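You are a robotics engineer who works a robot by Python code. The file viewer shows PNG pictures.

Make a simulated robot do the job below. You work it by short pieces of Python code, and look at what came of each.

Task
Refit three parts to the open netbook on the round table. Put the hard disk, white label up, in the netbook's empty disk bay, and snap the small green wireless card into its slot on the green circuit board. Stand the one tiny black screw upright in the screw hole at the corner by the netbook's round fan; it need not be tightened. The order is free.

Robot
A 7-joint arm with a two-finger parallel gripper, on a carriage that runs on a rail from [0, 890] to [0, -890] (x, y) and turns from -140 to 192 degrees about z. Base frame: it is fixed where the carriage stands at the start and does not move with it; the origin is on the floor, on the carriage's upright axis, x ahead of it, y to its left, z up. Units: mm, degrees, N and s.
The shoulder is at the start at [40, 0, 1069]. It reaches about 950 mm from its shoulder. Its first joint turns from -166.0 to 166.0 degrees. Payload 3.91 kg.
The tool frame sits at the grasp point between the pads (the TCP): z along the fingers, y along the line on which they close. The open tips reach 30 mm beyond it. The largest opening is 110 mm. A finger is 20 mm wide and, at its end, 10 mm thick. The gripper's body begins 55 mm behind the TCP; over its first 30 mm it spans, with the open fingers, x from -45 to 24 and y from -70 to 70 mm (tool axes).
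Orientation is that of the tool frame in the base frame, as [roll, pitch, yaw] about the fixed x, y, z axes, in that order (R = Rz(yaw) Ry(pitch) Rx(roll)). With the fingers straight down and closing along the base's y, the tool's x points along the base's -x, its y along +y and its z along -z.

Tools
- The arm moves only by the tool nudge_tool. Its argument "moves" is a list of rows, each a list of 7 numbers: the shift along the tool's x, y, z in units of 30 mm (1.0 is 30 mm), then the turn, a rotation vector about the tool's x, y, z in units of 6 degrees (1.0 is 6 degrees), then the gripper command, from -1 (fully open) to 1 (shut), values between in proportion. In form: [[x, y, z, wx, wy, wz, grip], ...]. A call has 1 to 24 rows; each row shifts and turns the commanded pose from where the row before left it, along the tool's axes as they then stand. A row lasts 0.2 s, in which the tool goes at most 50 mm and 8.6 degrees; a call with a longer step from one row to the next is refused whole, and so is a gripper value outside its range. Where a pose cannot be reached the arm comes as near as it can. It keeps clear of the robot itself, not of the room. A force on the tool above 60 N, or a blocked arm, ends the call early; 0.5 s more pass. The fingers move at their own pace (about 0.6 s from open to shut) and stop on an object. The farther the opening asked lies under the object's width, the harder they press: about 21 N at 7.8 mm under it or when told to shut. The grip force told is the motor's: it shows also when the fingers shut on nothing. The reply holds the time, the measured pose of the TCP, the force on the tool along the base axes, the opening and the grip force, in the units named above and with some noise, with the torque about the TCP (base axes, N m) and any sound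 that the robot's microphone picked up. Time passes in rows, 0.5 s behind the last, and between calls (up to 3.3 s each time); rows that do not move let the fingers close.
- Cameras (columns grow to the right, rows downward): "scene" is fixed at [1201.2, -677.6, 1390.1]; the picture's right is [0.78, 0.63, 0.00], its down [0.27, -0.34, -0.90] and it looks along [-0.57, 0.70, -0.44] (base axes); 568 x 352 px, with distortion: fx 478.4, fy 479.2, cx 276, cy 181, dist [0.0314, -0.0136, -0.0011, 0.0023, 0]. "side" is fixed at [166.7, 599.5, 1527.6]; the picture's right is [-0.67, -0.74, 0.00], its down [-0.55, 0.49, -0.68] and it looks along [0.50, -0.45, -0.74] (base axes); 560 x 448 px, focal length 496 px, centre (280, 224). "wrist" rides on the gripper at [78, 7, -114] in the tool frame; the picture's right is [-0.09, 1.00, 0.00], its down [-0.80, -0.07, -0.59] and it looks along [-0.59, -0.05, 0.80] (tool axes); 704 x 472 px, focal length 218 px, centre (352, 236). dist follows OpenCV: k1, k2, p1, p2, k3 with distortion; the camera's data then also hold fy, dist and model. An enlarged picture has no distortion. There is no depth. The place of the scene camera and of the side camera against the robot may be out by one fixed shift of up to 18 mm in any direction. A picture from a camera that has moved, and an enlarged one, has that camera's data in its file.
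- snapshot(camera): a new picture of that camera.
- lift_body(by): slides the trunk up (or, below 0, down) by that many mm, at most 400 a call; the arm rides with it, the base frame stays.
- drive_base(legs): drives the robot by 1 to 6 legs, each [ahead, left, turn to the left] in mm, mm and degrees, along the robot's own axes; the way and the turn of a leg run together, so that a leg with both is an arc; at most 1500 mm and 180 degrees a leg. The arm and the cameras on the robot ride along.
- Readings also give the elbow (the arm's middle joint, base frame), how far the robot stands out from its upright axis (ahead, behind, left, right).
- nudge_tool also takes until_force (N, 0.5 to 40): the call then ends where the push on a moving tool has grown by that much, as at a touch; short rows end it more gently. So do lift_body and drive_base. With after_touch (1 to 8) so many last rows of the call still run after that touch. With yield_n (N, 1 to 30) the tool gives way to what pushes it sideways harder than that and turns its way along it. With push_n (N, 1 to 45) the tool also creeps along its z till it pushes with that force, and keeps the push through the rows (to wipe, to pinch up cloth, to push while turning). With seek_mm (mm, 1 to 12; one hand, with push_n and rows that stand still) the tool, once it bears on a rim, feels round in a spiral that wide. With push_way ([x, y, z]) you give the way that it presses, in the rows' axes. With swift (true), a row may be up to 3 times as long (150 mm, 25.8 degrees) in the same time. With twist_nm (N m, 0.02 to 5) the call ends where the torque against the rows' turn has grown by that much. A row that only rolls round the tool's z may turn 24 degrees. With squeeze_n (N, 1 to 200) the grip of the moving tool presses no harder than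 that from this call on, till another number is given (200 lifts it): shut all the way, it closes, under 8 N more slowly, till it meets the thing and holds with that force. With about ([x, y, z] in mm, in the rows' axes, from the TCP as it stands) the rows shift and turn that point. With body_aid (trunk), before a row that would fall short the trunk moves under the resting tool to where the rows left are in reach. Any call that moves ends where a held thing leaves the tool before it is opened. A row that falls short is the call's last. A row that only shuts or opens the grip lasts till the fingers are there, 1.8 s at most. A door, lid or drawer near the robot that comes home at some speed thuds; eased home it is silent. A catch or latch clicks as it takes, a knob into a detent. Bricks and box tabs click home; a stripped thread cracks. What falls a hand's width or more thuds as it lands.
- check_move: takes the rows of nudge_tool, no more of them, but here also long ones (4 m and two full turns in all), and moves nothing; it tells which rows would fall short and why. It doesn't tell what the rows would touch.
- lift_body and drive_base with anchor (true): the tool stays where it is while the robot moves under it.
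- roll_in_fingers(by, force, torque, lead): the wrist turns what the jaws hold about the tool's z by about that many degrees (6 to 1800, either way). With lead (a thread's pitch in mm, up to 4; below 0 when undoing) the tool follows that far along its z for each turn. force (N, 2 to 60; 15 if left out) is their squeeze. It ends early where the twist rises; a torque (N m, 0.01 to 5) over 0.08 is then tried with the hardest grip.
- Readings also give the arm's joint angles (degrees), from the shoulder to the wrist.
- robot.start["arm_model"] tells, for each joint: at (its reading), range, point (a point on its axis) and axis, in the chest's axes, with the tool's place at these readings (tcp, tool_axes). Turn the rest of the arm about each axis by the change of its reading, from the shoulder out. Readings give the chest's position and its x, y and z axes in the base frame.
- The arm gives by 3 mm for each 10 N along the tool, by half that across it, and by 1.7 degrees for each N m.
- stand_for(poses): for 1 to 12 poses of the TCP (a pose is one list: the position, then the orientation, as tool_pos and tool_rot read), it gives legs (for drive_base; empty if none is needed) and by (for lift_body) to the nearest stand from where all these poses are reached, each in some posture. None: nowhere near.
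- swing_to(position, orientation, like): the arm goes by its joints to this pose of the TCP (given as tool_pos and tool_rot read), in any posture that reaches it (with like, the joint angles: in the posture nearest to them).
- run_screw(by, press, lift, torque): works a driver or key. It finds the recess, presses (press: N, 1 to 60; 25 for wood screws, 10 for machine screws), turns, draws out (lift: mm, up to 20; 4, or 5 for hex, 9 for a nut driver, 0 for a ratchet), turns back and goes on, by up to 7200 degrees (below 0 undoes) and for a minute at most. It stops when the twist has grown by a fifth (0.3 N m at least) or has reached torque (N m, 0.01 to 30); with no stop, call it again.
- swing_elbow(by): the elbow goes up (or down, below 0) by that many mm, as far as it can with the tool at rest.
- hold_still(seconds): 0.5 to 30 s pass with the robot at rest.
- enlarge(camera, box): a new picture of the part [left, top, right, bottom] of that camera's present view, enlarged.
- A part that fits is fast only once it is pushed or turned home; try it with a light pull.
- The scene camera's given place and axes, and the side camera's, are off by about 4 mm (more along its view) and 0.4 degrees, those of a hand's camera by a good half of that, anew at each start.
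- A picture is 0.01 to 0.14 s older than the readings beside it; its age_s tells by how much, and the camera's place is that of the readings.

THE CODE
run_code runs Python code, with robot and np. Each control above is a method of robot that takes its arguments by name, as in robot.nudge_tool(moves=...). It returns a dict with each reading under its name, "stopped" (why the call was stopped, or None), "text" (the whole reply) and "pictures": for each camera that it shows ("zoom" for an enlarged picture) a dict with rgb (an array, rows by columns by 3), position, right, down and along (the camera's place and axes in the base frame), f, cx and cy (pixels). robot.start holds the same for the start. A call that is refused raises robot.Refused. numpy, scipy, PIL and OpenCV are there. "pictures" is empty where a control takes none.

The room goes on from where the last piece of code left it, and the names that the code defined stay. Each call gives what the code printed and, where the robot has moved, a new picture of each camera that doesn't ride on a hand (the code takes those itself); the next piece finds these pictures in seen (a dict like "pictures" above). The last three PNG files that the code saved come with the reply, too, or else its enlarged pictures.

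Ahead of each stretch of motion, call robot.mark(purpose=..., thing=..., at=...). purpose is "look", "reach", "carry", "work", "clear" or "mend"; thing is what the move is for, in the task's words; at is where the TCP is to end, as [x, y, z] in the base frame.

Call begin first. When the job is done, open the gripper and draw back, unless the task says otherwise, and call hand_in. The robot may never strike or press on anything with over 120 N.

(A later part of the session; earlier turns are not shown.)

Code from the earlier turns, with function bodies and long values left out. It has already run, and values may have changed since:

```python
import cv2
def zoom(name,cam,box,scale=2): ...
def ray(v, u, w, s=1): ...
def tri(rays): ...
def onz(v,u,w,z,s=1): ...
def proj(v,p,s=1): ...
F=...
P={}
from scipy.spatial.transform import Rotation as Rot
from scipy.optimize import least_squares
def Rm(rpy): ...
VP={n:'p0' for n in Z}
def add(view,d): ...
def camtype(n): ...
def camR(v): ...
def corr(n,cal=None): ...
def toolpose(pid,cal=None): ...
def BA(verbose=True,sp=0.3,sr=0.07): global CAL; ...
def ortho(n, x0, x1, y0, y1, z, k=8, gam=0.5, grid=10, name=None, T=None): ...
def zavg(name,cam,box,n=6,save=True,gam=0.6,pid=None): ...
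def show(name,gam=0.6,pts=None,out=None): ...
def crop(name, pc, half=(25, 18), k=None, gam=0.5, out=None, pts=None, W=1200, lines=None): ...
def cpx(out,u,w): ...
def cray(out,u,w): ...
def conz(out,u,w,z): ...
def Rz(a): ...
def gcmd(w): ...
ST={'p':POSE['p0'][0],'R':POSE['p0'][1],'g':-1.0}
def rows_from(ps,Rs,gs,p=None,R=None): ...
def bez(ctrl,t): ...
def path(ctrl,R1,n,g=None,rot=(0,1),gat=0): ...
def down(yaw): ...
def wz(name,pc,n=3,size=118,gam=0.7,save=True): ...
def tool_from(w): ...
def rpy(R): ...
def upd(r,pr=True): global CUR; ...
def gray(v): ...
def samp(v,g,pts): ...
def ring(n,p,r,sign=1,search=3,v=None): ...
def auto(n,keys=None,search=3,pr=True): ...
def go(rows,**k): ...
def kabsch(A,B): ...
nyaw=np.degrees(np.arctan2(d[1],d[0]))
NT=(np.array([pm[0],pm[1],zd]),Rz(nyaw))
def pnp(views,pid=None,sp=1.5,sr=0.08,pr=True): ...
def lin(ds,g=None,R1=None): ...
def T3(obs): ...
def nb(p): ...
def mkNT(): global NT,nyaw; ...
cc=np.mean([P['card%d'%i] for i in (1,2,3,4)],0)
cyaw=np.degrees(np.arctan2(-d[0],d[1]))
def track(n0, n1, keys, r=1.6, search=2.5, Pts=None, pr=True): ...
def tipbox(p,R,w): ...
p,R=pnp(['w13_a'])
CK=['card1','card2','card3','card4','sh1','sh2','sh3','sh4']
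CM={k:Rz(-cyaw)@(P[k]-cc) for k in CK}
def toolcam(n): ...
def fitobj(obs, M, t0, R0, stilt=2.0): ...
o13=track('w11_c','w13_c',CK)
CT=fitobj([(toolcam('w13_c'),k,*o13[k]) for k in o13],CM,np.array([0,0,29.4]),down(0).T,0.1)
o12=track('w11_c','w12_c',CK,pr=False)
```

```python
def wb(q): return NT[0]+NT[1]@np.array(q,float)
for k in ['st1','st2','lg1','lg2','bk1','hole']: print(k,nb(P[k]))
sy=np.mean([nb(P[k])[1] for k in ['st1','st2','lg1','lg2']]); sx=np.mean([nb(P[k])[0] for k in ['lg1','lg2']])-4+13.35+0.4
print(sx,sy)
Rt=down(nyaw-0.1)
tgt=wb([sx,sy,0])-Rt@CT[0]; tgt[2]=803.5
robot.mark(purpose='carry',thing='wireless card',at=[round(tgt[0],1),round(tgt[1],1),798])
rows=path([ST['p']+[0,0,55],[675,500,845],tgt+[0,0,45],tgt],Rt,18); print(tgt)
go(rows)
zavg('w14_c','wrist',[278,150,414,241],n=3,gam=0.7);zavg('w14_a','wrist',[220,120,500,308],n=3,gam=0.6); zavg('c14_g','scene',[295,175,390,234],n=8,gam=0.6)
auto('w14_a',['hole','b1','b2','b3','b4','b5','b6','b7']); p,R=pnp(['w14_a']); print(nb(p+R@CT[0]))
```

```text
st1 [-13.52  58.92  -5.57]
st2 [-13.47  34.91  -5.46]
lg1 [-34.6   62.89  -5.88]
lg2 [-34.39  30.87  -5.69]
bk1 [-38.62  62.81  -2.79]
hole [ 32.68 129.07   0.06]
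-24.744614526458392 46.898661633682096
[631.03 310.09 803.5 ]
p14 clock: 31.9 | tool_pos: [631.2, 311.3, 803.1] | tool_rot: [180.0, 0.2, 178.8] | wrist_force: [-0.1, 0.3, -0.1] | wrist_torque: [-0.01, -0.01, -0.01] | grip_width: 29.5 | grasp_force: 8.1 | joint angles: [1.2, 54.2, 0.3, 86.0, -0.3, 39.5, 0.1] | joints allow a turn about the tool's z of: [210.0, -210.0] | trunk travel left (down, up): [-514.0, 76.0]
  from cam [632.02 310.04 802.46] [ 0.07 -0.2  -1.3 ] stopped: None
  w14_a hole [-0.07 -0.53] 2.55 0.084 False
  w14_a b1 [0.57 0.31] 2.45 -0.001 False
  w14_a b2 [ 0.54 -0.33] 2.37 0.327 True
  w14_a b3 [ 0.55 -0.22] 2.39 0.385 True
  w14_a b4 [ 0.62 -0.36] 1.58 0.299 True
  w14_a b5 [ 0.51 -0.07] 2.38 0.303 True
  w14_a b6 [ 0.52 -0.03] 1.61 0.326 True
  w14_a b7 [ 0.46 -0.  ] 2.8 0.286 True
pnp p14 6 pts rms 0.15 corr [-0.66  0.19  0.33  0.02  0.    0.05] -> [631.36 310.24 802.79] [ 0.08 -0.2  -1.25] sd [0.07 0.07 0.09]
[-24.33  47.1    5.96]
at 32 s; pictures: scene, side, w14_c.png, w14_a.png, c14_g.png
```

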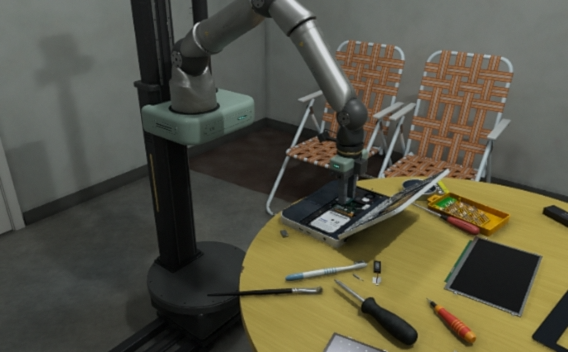

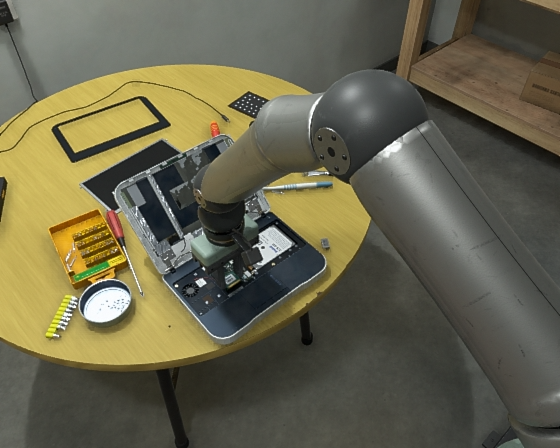

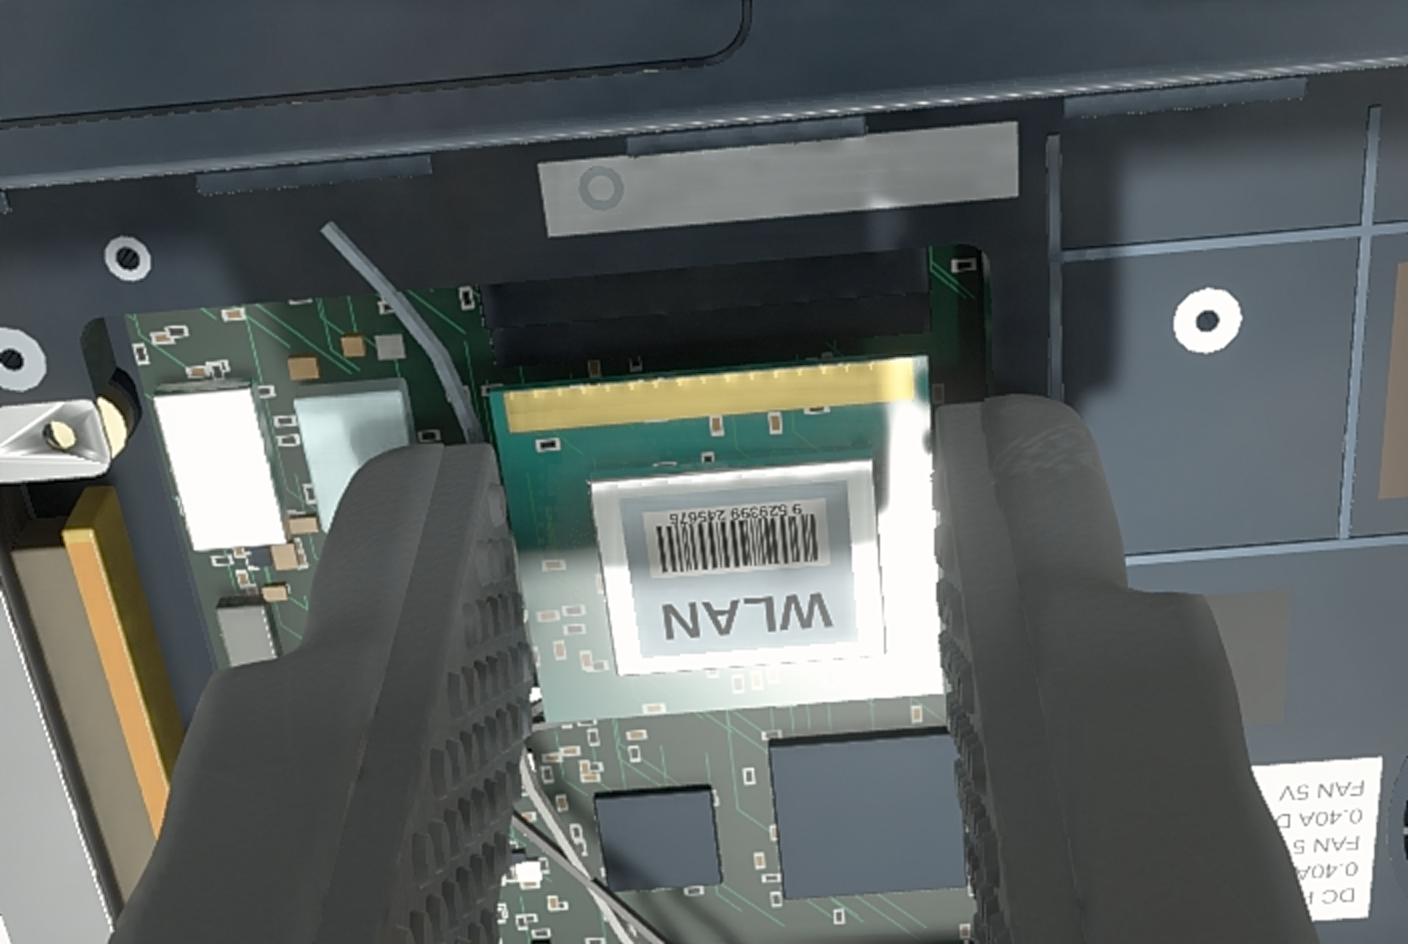

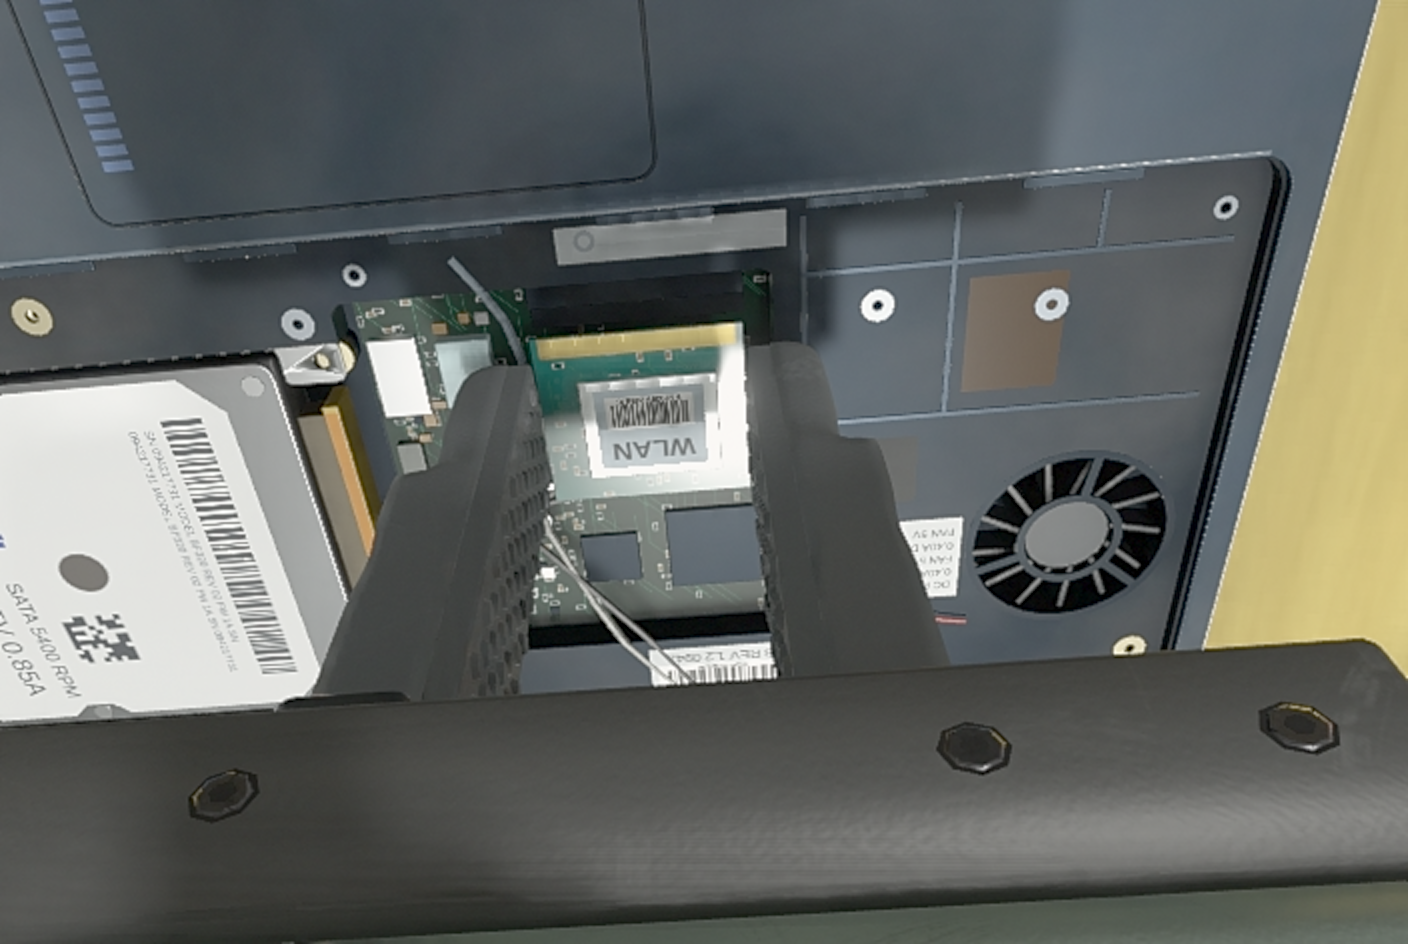

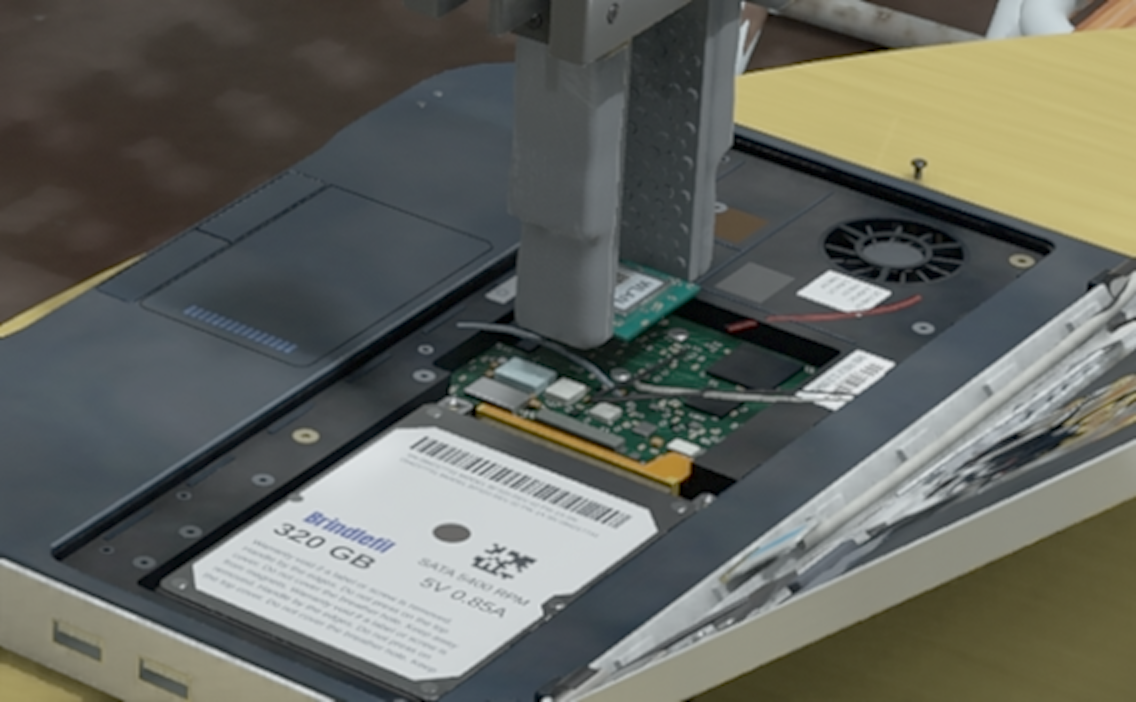

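```python
o14=track('w11_c','w14_c',CK[1:],pr=False) if False else None
ob=dict(card2=(929,355.5),card3=(547,722),sh1=(590,481),sh2=(872,459),sh3=(618,675),sh4=(885,654))
t_,R_=fitobj([(toolcam('w14_c'),k,*ob[k]) for k in ob],CM,CT[0],down(0).T,0.3); print(nb(p+R@t_),Rot.from_matrix(NT[1].T@R@R_).as_euler('xyz',degrees=True))
ds=[NT[1]@[-0.15,-0.1,-1.5]]*2+[[0,0,-0.5]]*18
go(lin(ds,R1=down(nyaw+0.1)),until_force=2.5)
def look_card(i):
    zavg('w%d_c'%i,'wrist',[278,150,414,241],n=3,gam=0.6);zavg('w%d_a'%i,'wrist',[220,120,500,308],n=3,save=False); zavg('c%d_g'%i,'scene',[295,175,390,234],n=8,save=False)
    auto('w%d_a'%i,['b2','b3','b4','b5','b6','b7'],pr=False); crop('c%d_g'%i,wb([-25,47,-2]),(100,65),gam=0.5,out='k1'); return pnp(['w%d_a'%i])
p,R=look_card(15); print(nb(p+R@CT[0]),nb(p+R@t_),Rot.from_matrix(NT[1].T@R@R_).as_euler('xyz',degrees=True))
```

```text
obj [ 0.45  0.09 29.35] [ 0.13  0.23 -0.02] rms 0.5014727700812368 sd [0.13 0.03 0.25 0.22 0.24 0.1 ]
[-24.44  47.14   6.17] [-0.05  0.03  0.28]
p15 clock: 34.4 | tool_pos: [630.1, 311.5, 798.5] | tool_rot: [-179.8, -0.2, 178.4] | wrist_force: [-0.1, 0.1, 0.6] | wrist_torque: [0.05, -0.01, 0.0] | grip_width: 29.5 | grasp_force: 7.7 | joint angles: [0.8, 54.8, -0.1, 85.7, -0.3, 39.7, 0.8] | joints allow a turn about the tool's z of: [210.0, -210.0] | trunk travel left (down, up): [-514.0, 76.0] | stopped in row 10: the force on the tool changed by as much as was asked; the commanded pose now lies on the row's line, as far along as the tool got
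  from cam [631.24 312.15 797.33] [-0.15  0.21 -1.66] stopped: stopped in row 10: the force on the tool changed by as much as was asked; the commanded pose now lies on the row's line, as far along as the tool got
pnp p15 5 pts rms 0.14 corr [-0.57 -1.36  0.59  0.02 -0.   -0.05] -> [630.66 310.79 797.92] [-0.13  0.21 -1.71] sd [0.07 0.07 0.11]
[-25.24  47.52   1.09] [-25.35  47.56   1.3 ] [-0.27  0.44 -0.18]
at 34 s; pictures: scene, side, w15_c.png, k1.png
```

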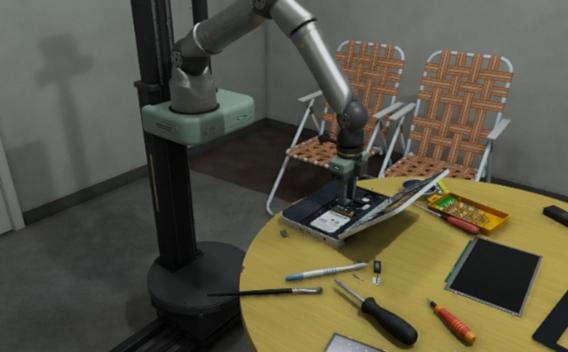

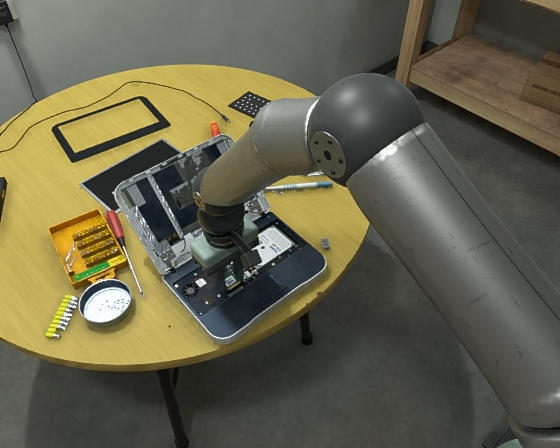

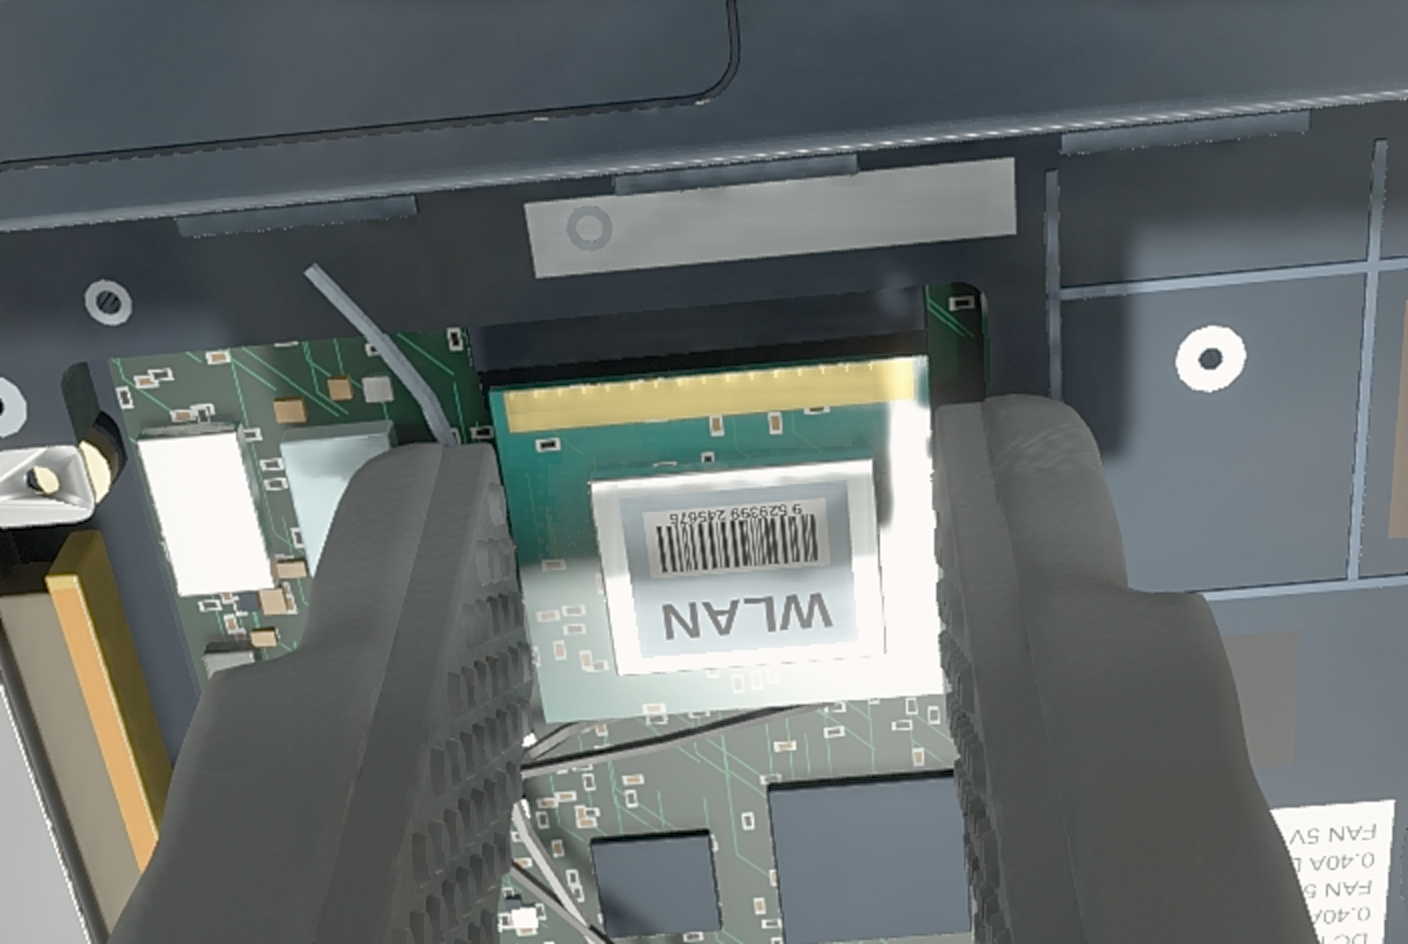

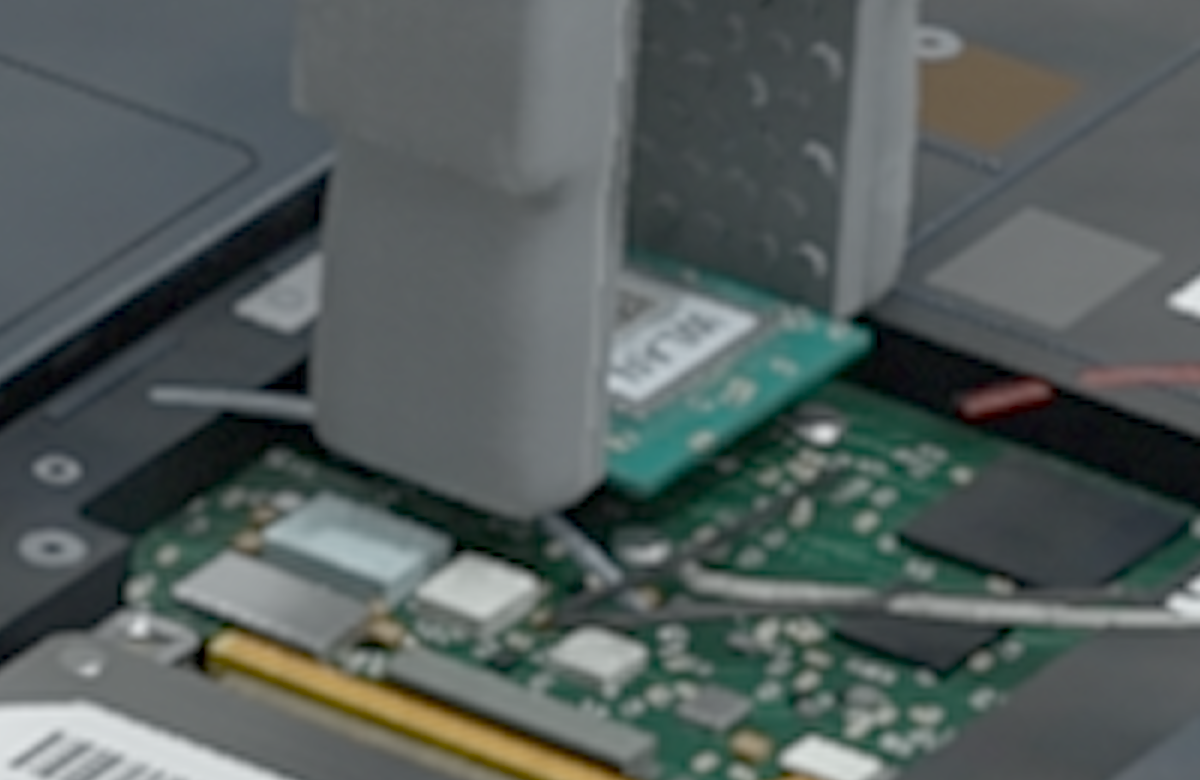

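```python
go(lin([NT[1]@[0.6,-0.6,0.1]]))
p,R=look_card(16); print(nb(p+R@CT[0]),nb(p+R@t_),Rot.from_matrix(NT[1].T@R@R_).as_euler('xyz',degrees=True))
```

```text
p16 clock: 34.8 | tool_pos: [632.3, 310.9, 799.2] | tool_rot: [-179.8, -0.2, 178.4] | wrist_force: [0.0, -0.2, 0.6] | wrist_torque: [0.0, 0.0, 0.04] | grip_width: 29.5 | grasp_force: 8.0 | joint angles: [0.8, 54.9, -0.1, 85.5, -0.3, 39.7, 0.7] | joints allow a turn about the tool's z of: [210.0, -210.0] | trunk travel left (down, up): [-514.0, 76.0]
  from cam [630.91 309.96 797.64] [-0.26  0.21 -1.79] stopped: None
pnp p16 6 pts rms 0.15 corr [0.38 0.24 0.32 0.02 0.   0.05] -> [631.29 310.2  797.96] [-0.24  0.21 -1.74] sd [0.06 0.07 0.09]
[-24.6   46.89   1.13] [-24.71  46.94   1.33] [-0.37  0.45 -0.21]
at 35 s; pictures: scene, side, w16_c.png, k1.png
```

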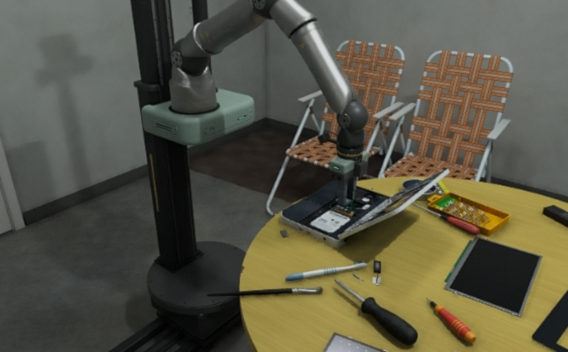

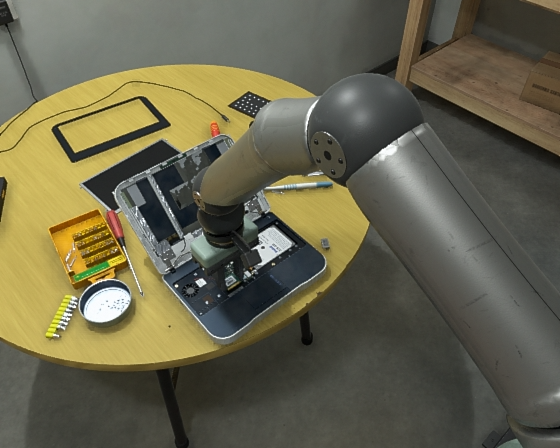

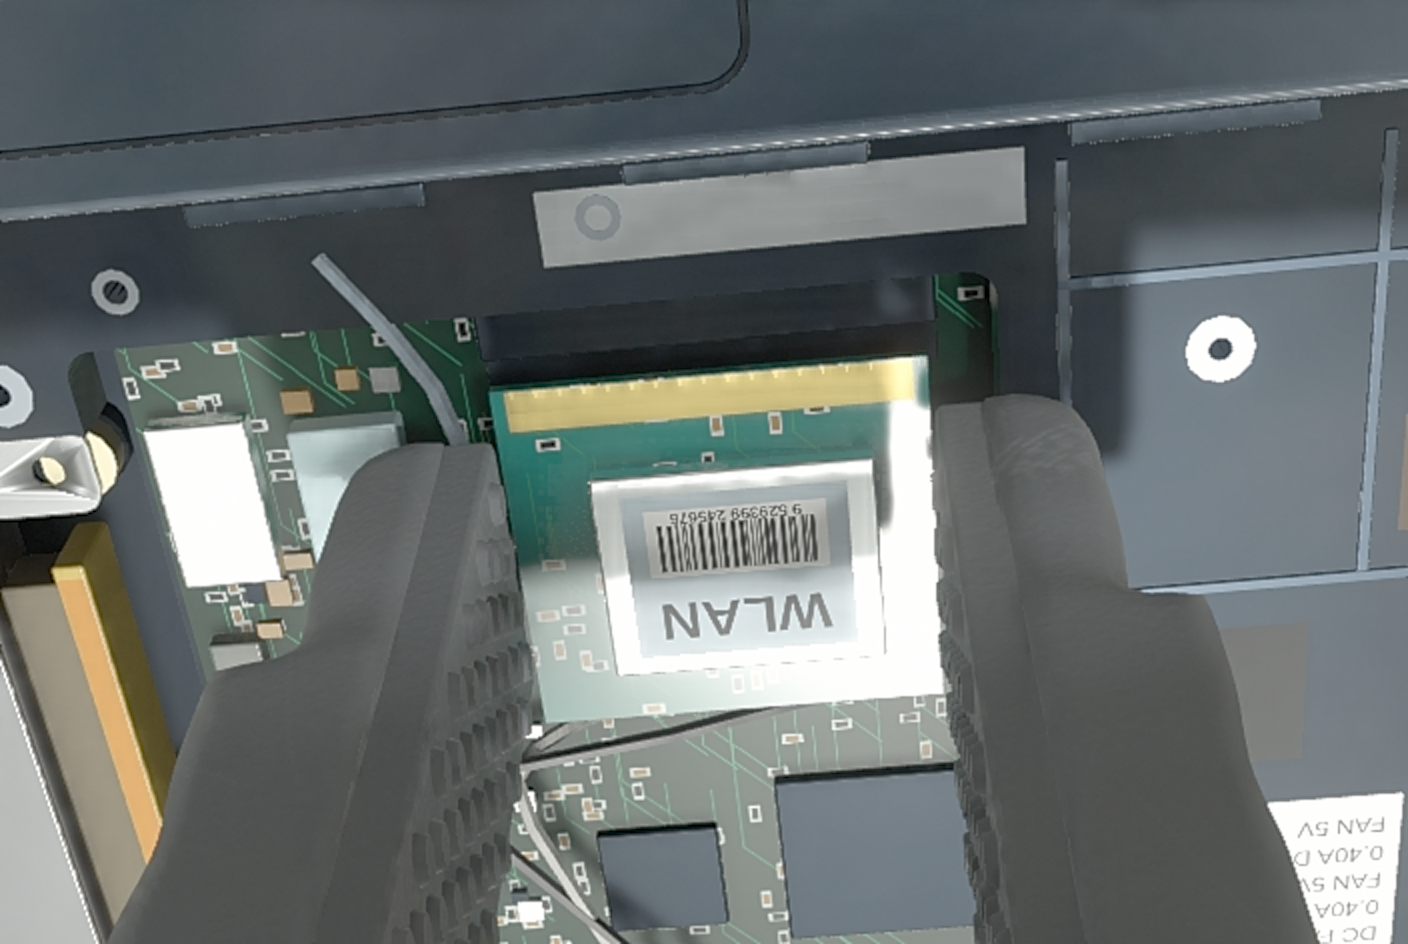

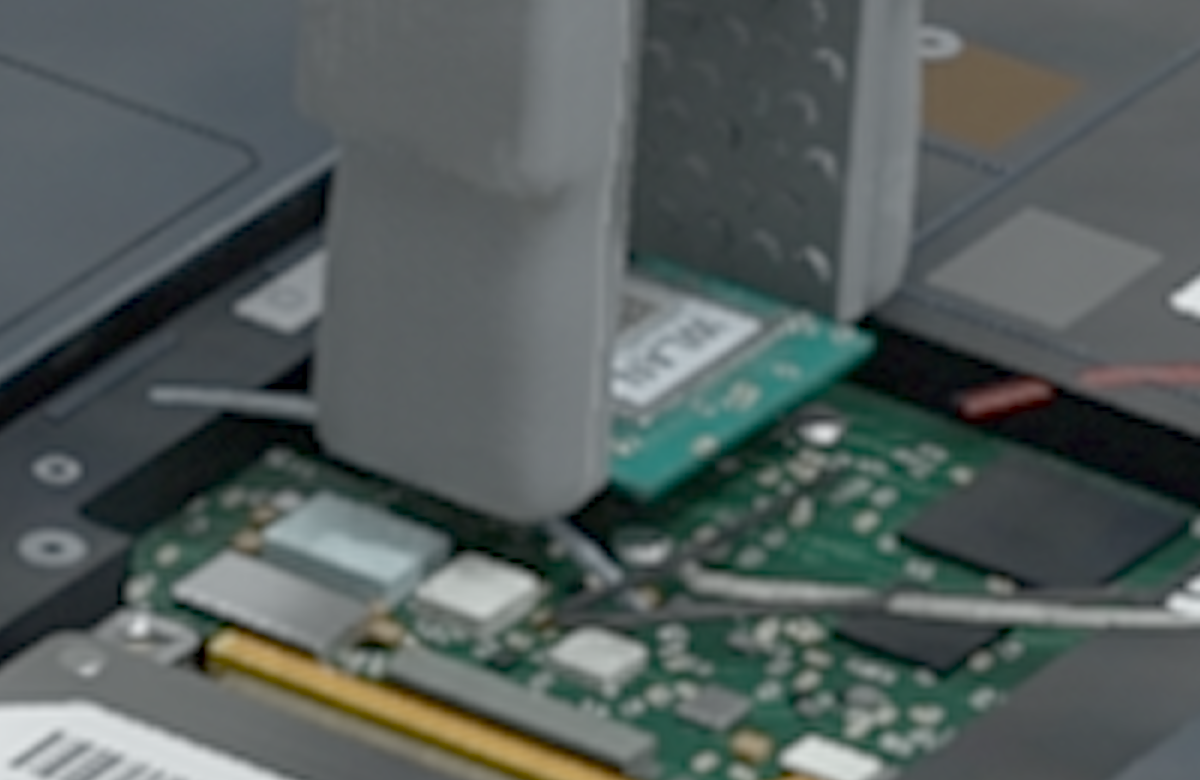

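```python
go([[0,0,0,0,0,0,gcmd(34)]])
p,R=look_card(17)
```

```text
p17 clock: 35.4 | tool_pos: [632.3, 310.9, 799.2] | tool_rot: [-179.8, -0.1, 178.4] | wrist_force: [-0.4, -0.2, 0.4] | mean force: [0.22, 0.32, 0.18] | wrist_torque: [0.01, -0.03, 0.01] | grip_width: 34.3 | grasp_force: 0.0 | joint angles: [0.9, 54.9, -0.1, 85.6, -0.3, 39.7, 0.7] | joints allow a turn about the tool's z of: [210.0, -210.0] | trunk travel left (down, up): [-514.0, 76.0]
  from cam [630.94 309.95 797.67] [-0.25  0.2  -1.8 ] stopped: None
pnp p17 6 pts rms 0.14 corr [ 0.33  0.02  0.27  0.02 -0.    0.06] -> [631.27 309.96 797.94] [-0.24  0.2  -1.74] sd [0.06 0.07 0.09]
at 35 s; pictures: scene, side, w17_c.png, k1.png
```

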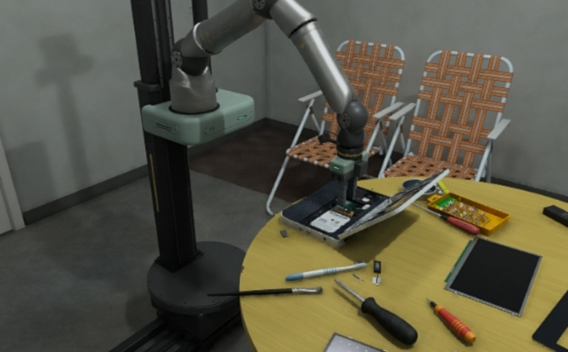

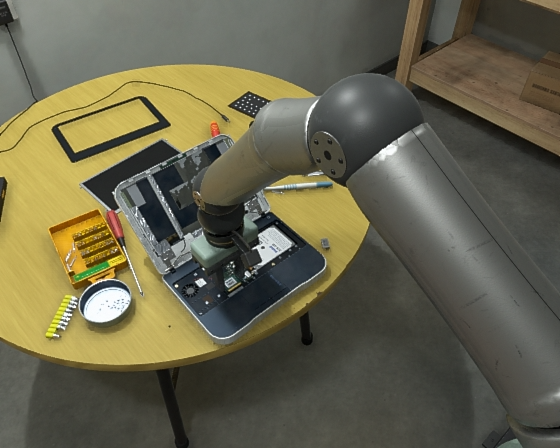

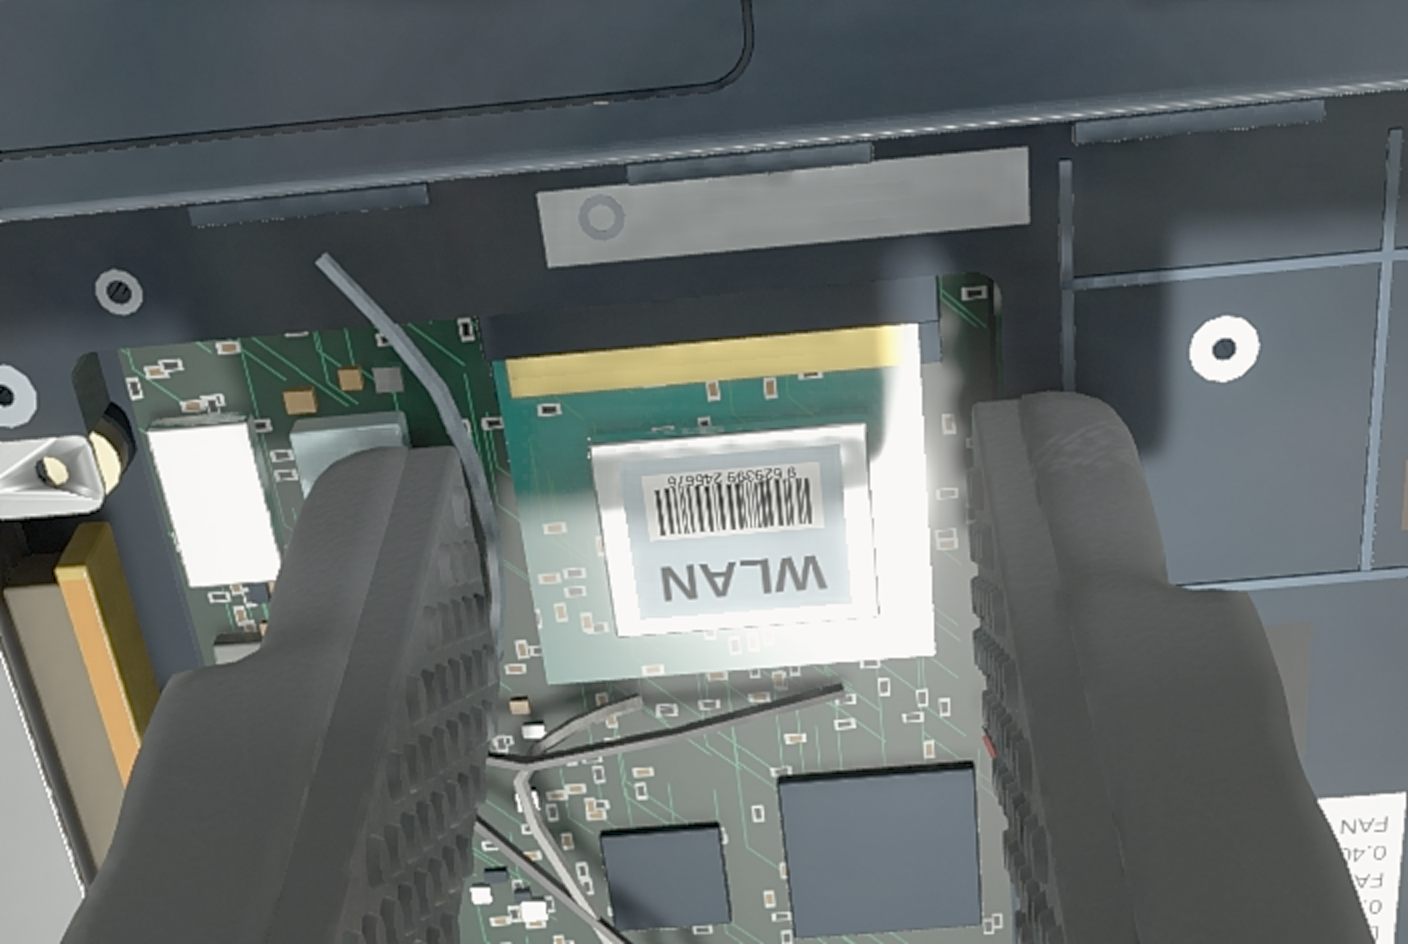

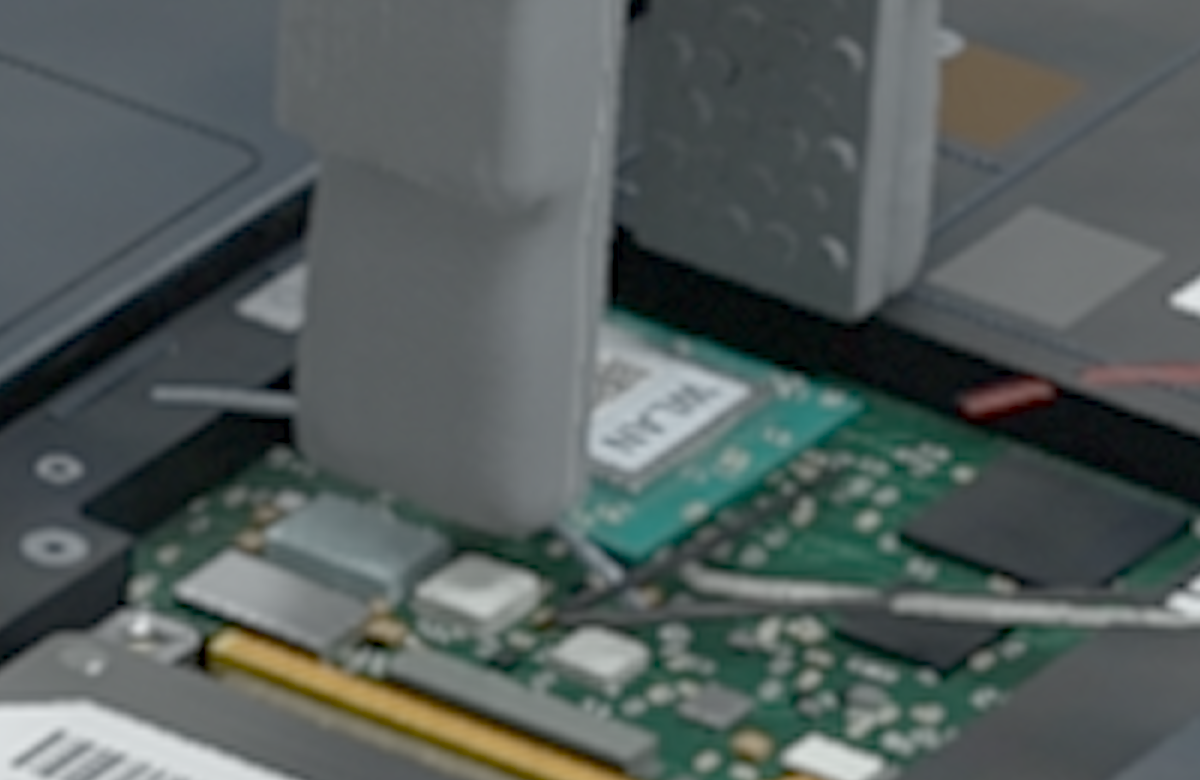

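```python
ob=dict(card3=(549,684),card4=(935,654),sh1=(591,446),sh2=(865,423),sh3=(618,636),sh4=(878,616))
obs=[(corr('w17_c'),k,*ob[k]) for k in ob]+[(corr('c17_g'),'card4',*cpx('k1',864,398)[1:]),(corr('c17_g'),'card3',*cpx('k1',632,551)[1:])]
ct,cR=fitobj(obs,CM,wb([-24.7,46.9,-4.6]),NT[1],3); print(nb(ct))
CARD17=(ct,cR)
zavg('s17_g','side',[185,235,280,311],n=5,gam=0.6)
ortho('w17_c',-48,5,20,75,nb(ct)[2],k=14,T=NT,gam=0.7,grid=5,name='o1');
```

```text
obj [630.64 309.62 763.04] [-0.33  0.11 -0.19] rms 0.8057292118746794 sd [0.06 0.02 0.12 0.25 0.29 0.11]
[-24.79  46.37  -4.23]
at 35 s; pictures: s17_g.png, o1.png
```

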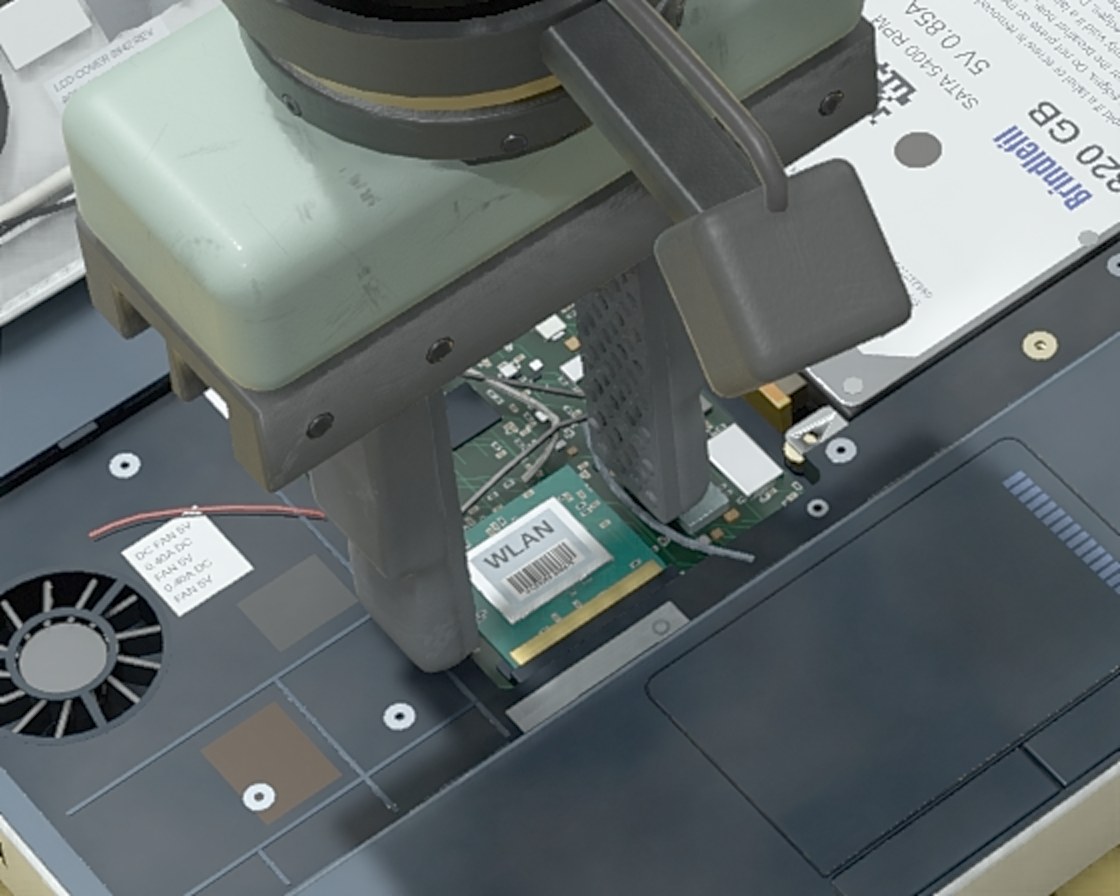

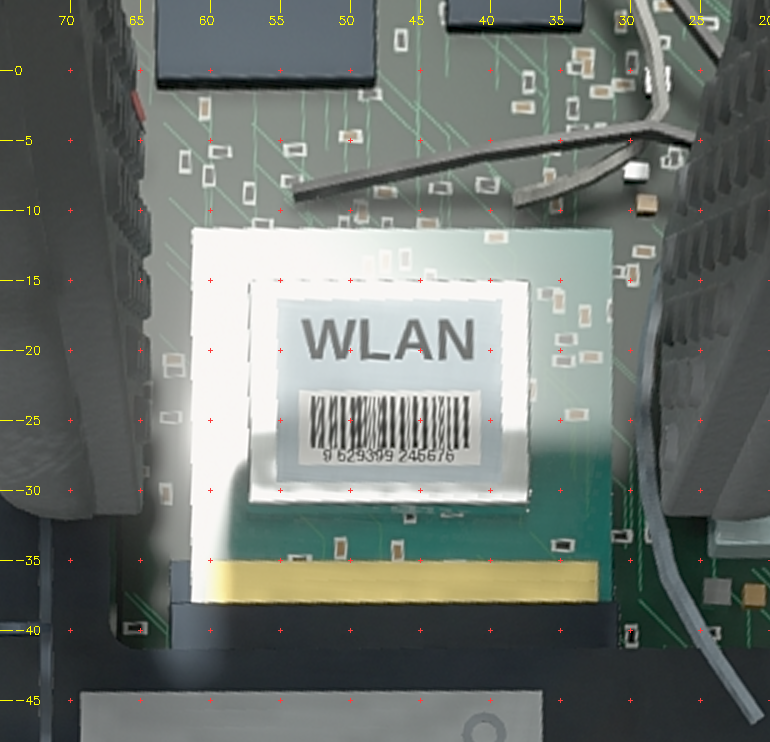

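```python
robot.mark(purpose='work',thing='wireless card',at=[631.5,310.2,794])
rows=[[0,0,0,0,0,0,1.0]]+lin([NT[1]@[0.15,0.1,-1.2]]*2+[[0,0,-0.7]]*12,g=1.0)
r=go(rows,until_force=15)
p,R=look_card(18); print(nb(p+R@[0,0,30]))
```

```text
p18 clock: 40.2 | tool_pos: [630.9, 311.8, 795.7] | tool_rot: [-179.8, -0.1, 178.4] | wrist_force: [-0.2, 1.6, 2.2] | wrist_torque: [0.04, 0.06, 0.0] | grip_width: 0.1 | grasp_force: 8.6 | joint angles: [0.8, 55.3, -0.1, 85.3, -0.3, 39.6, 0.7] | joints allow a turn about the tool's z of: [210.0, -210.0] | trunk travel left (down, up): [-514.0, 76.0] | heard: snap | stopped in row 15: the force on the tool changed by as much as was asked; the commanded pose now lies on the row's line, as far along as the tool got
  from cam [631.75 312.12 795.96] [-0.19  0.2  -1.77] stopped: stopped in row 15: the force on the tool changed by as much as was asked; the commanded pose now lies on the row's line, as far along as the tool got
pnp p18 5 pts rms 0.13 corr [ 0.24 -1.46 -0.87 -0.01 -0.    0.03] -> [631.99 310.66 795.08] [-0.2   0.19 -1.74] sd [0.06 0.06 0.11]
[-23.57  47.34  -2.19]
at 40 s; pictures: scene, side, w18_c.png, k1.png
```

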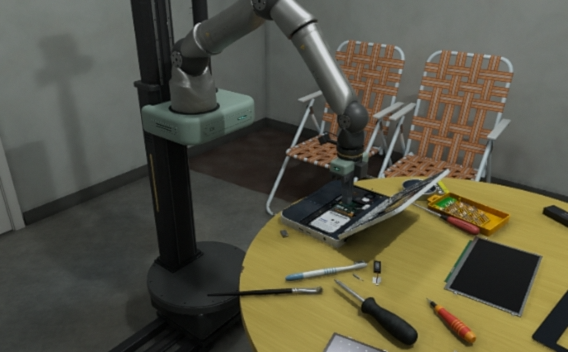

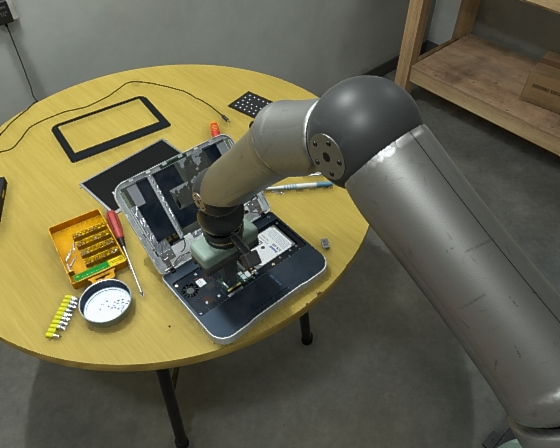

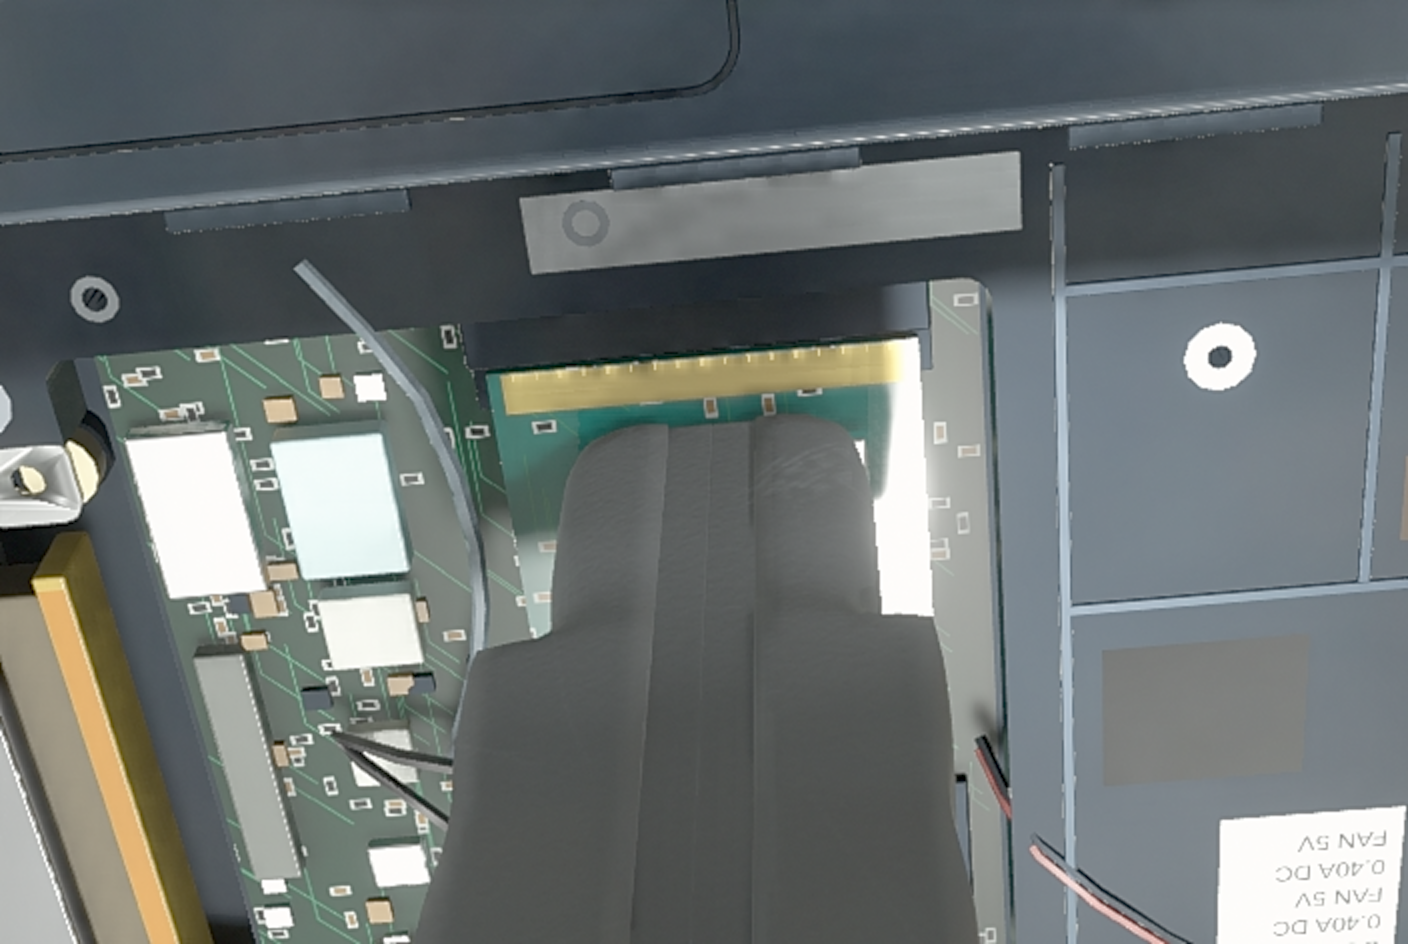

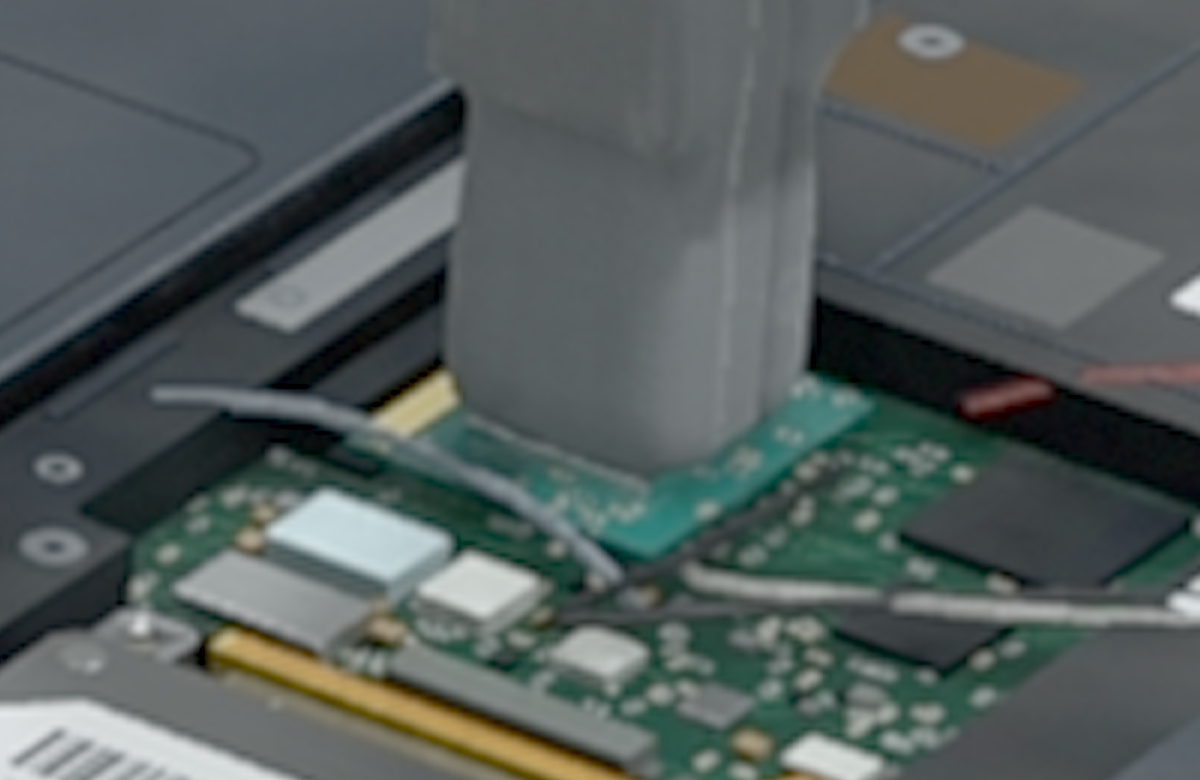

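```python
def cardfeat(n0,n1):
    zc=ct[2]; pts={k:onz(corr(n0),u,w,zc,2) for k,(u,w) in dict(a=(544,427),b=(510,412),c=(711,404),d=(768,401)).items()}
    return track(n0,n1,list(pts),r=1.1,search=3.2,Pts=pts)
print('before snap -> after'); cardfeat('w18_c','w17_c')
robot.mark(purpose='work',thing='wireless card',at=[634.5,310.6,795])
r=go(lin([NT[1]@[0.85,0,-0.05]]*3))
p,R=look_card(19); print(nb(p+R@[0,0,30])); cardfeat('w18_c','w19_c');
```

```text
before snap -> after
  track a [-0.71 -0.61] 0.87
  track b [-0.73 -0.62] 0.99
  track c [-0.73 -0.62] 0.97
  track d [-0.7  -0.62] 0.89
p19 clock: 41.1 | tool_pos: [633.0, 310.4, 795.3] | tool_rot: [-179.8, -0.3, 178.4] | wrist_force: [-3.3, 0.9, 4.1] | wrist_torque: [0.02, 0.09, 0.04] | grip_width: 0.1 | grasp_force: 8.4 | joint angles: [0.9, 55.5, 0.0, 84.7, -0.2, 40.1, 0.7] | joints allow a turn about the tool's z of: [210.0, -210.0] | trunk travel left (down, up): [-514.0, 76.0]
  from cam [633.85 311.44 795.94] [-0.18  0.36 -1.62] stopped: None
pnp p19 5 pts rms 0.14 corr [-0.56 -1.23 -0.76  0.03 -0.   -0.04] -> [633.29 310.21 795.17] [-0.15  0.36 -1.67] sd [0.06 0.06 0.11]
[-22.35  46.95  -2.1 ]
  track a [0.02 0.01] 0.89
  track b [0.01 0.02] 0.99
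  track c [0.   0.01] 0.97
  track d [-0.    0.01] 0.9
at 41 s; pictures: scene, side, w19_c.png, k1.png
```

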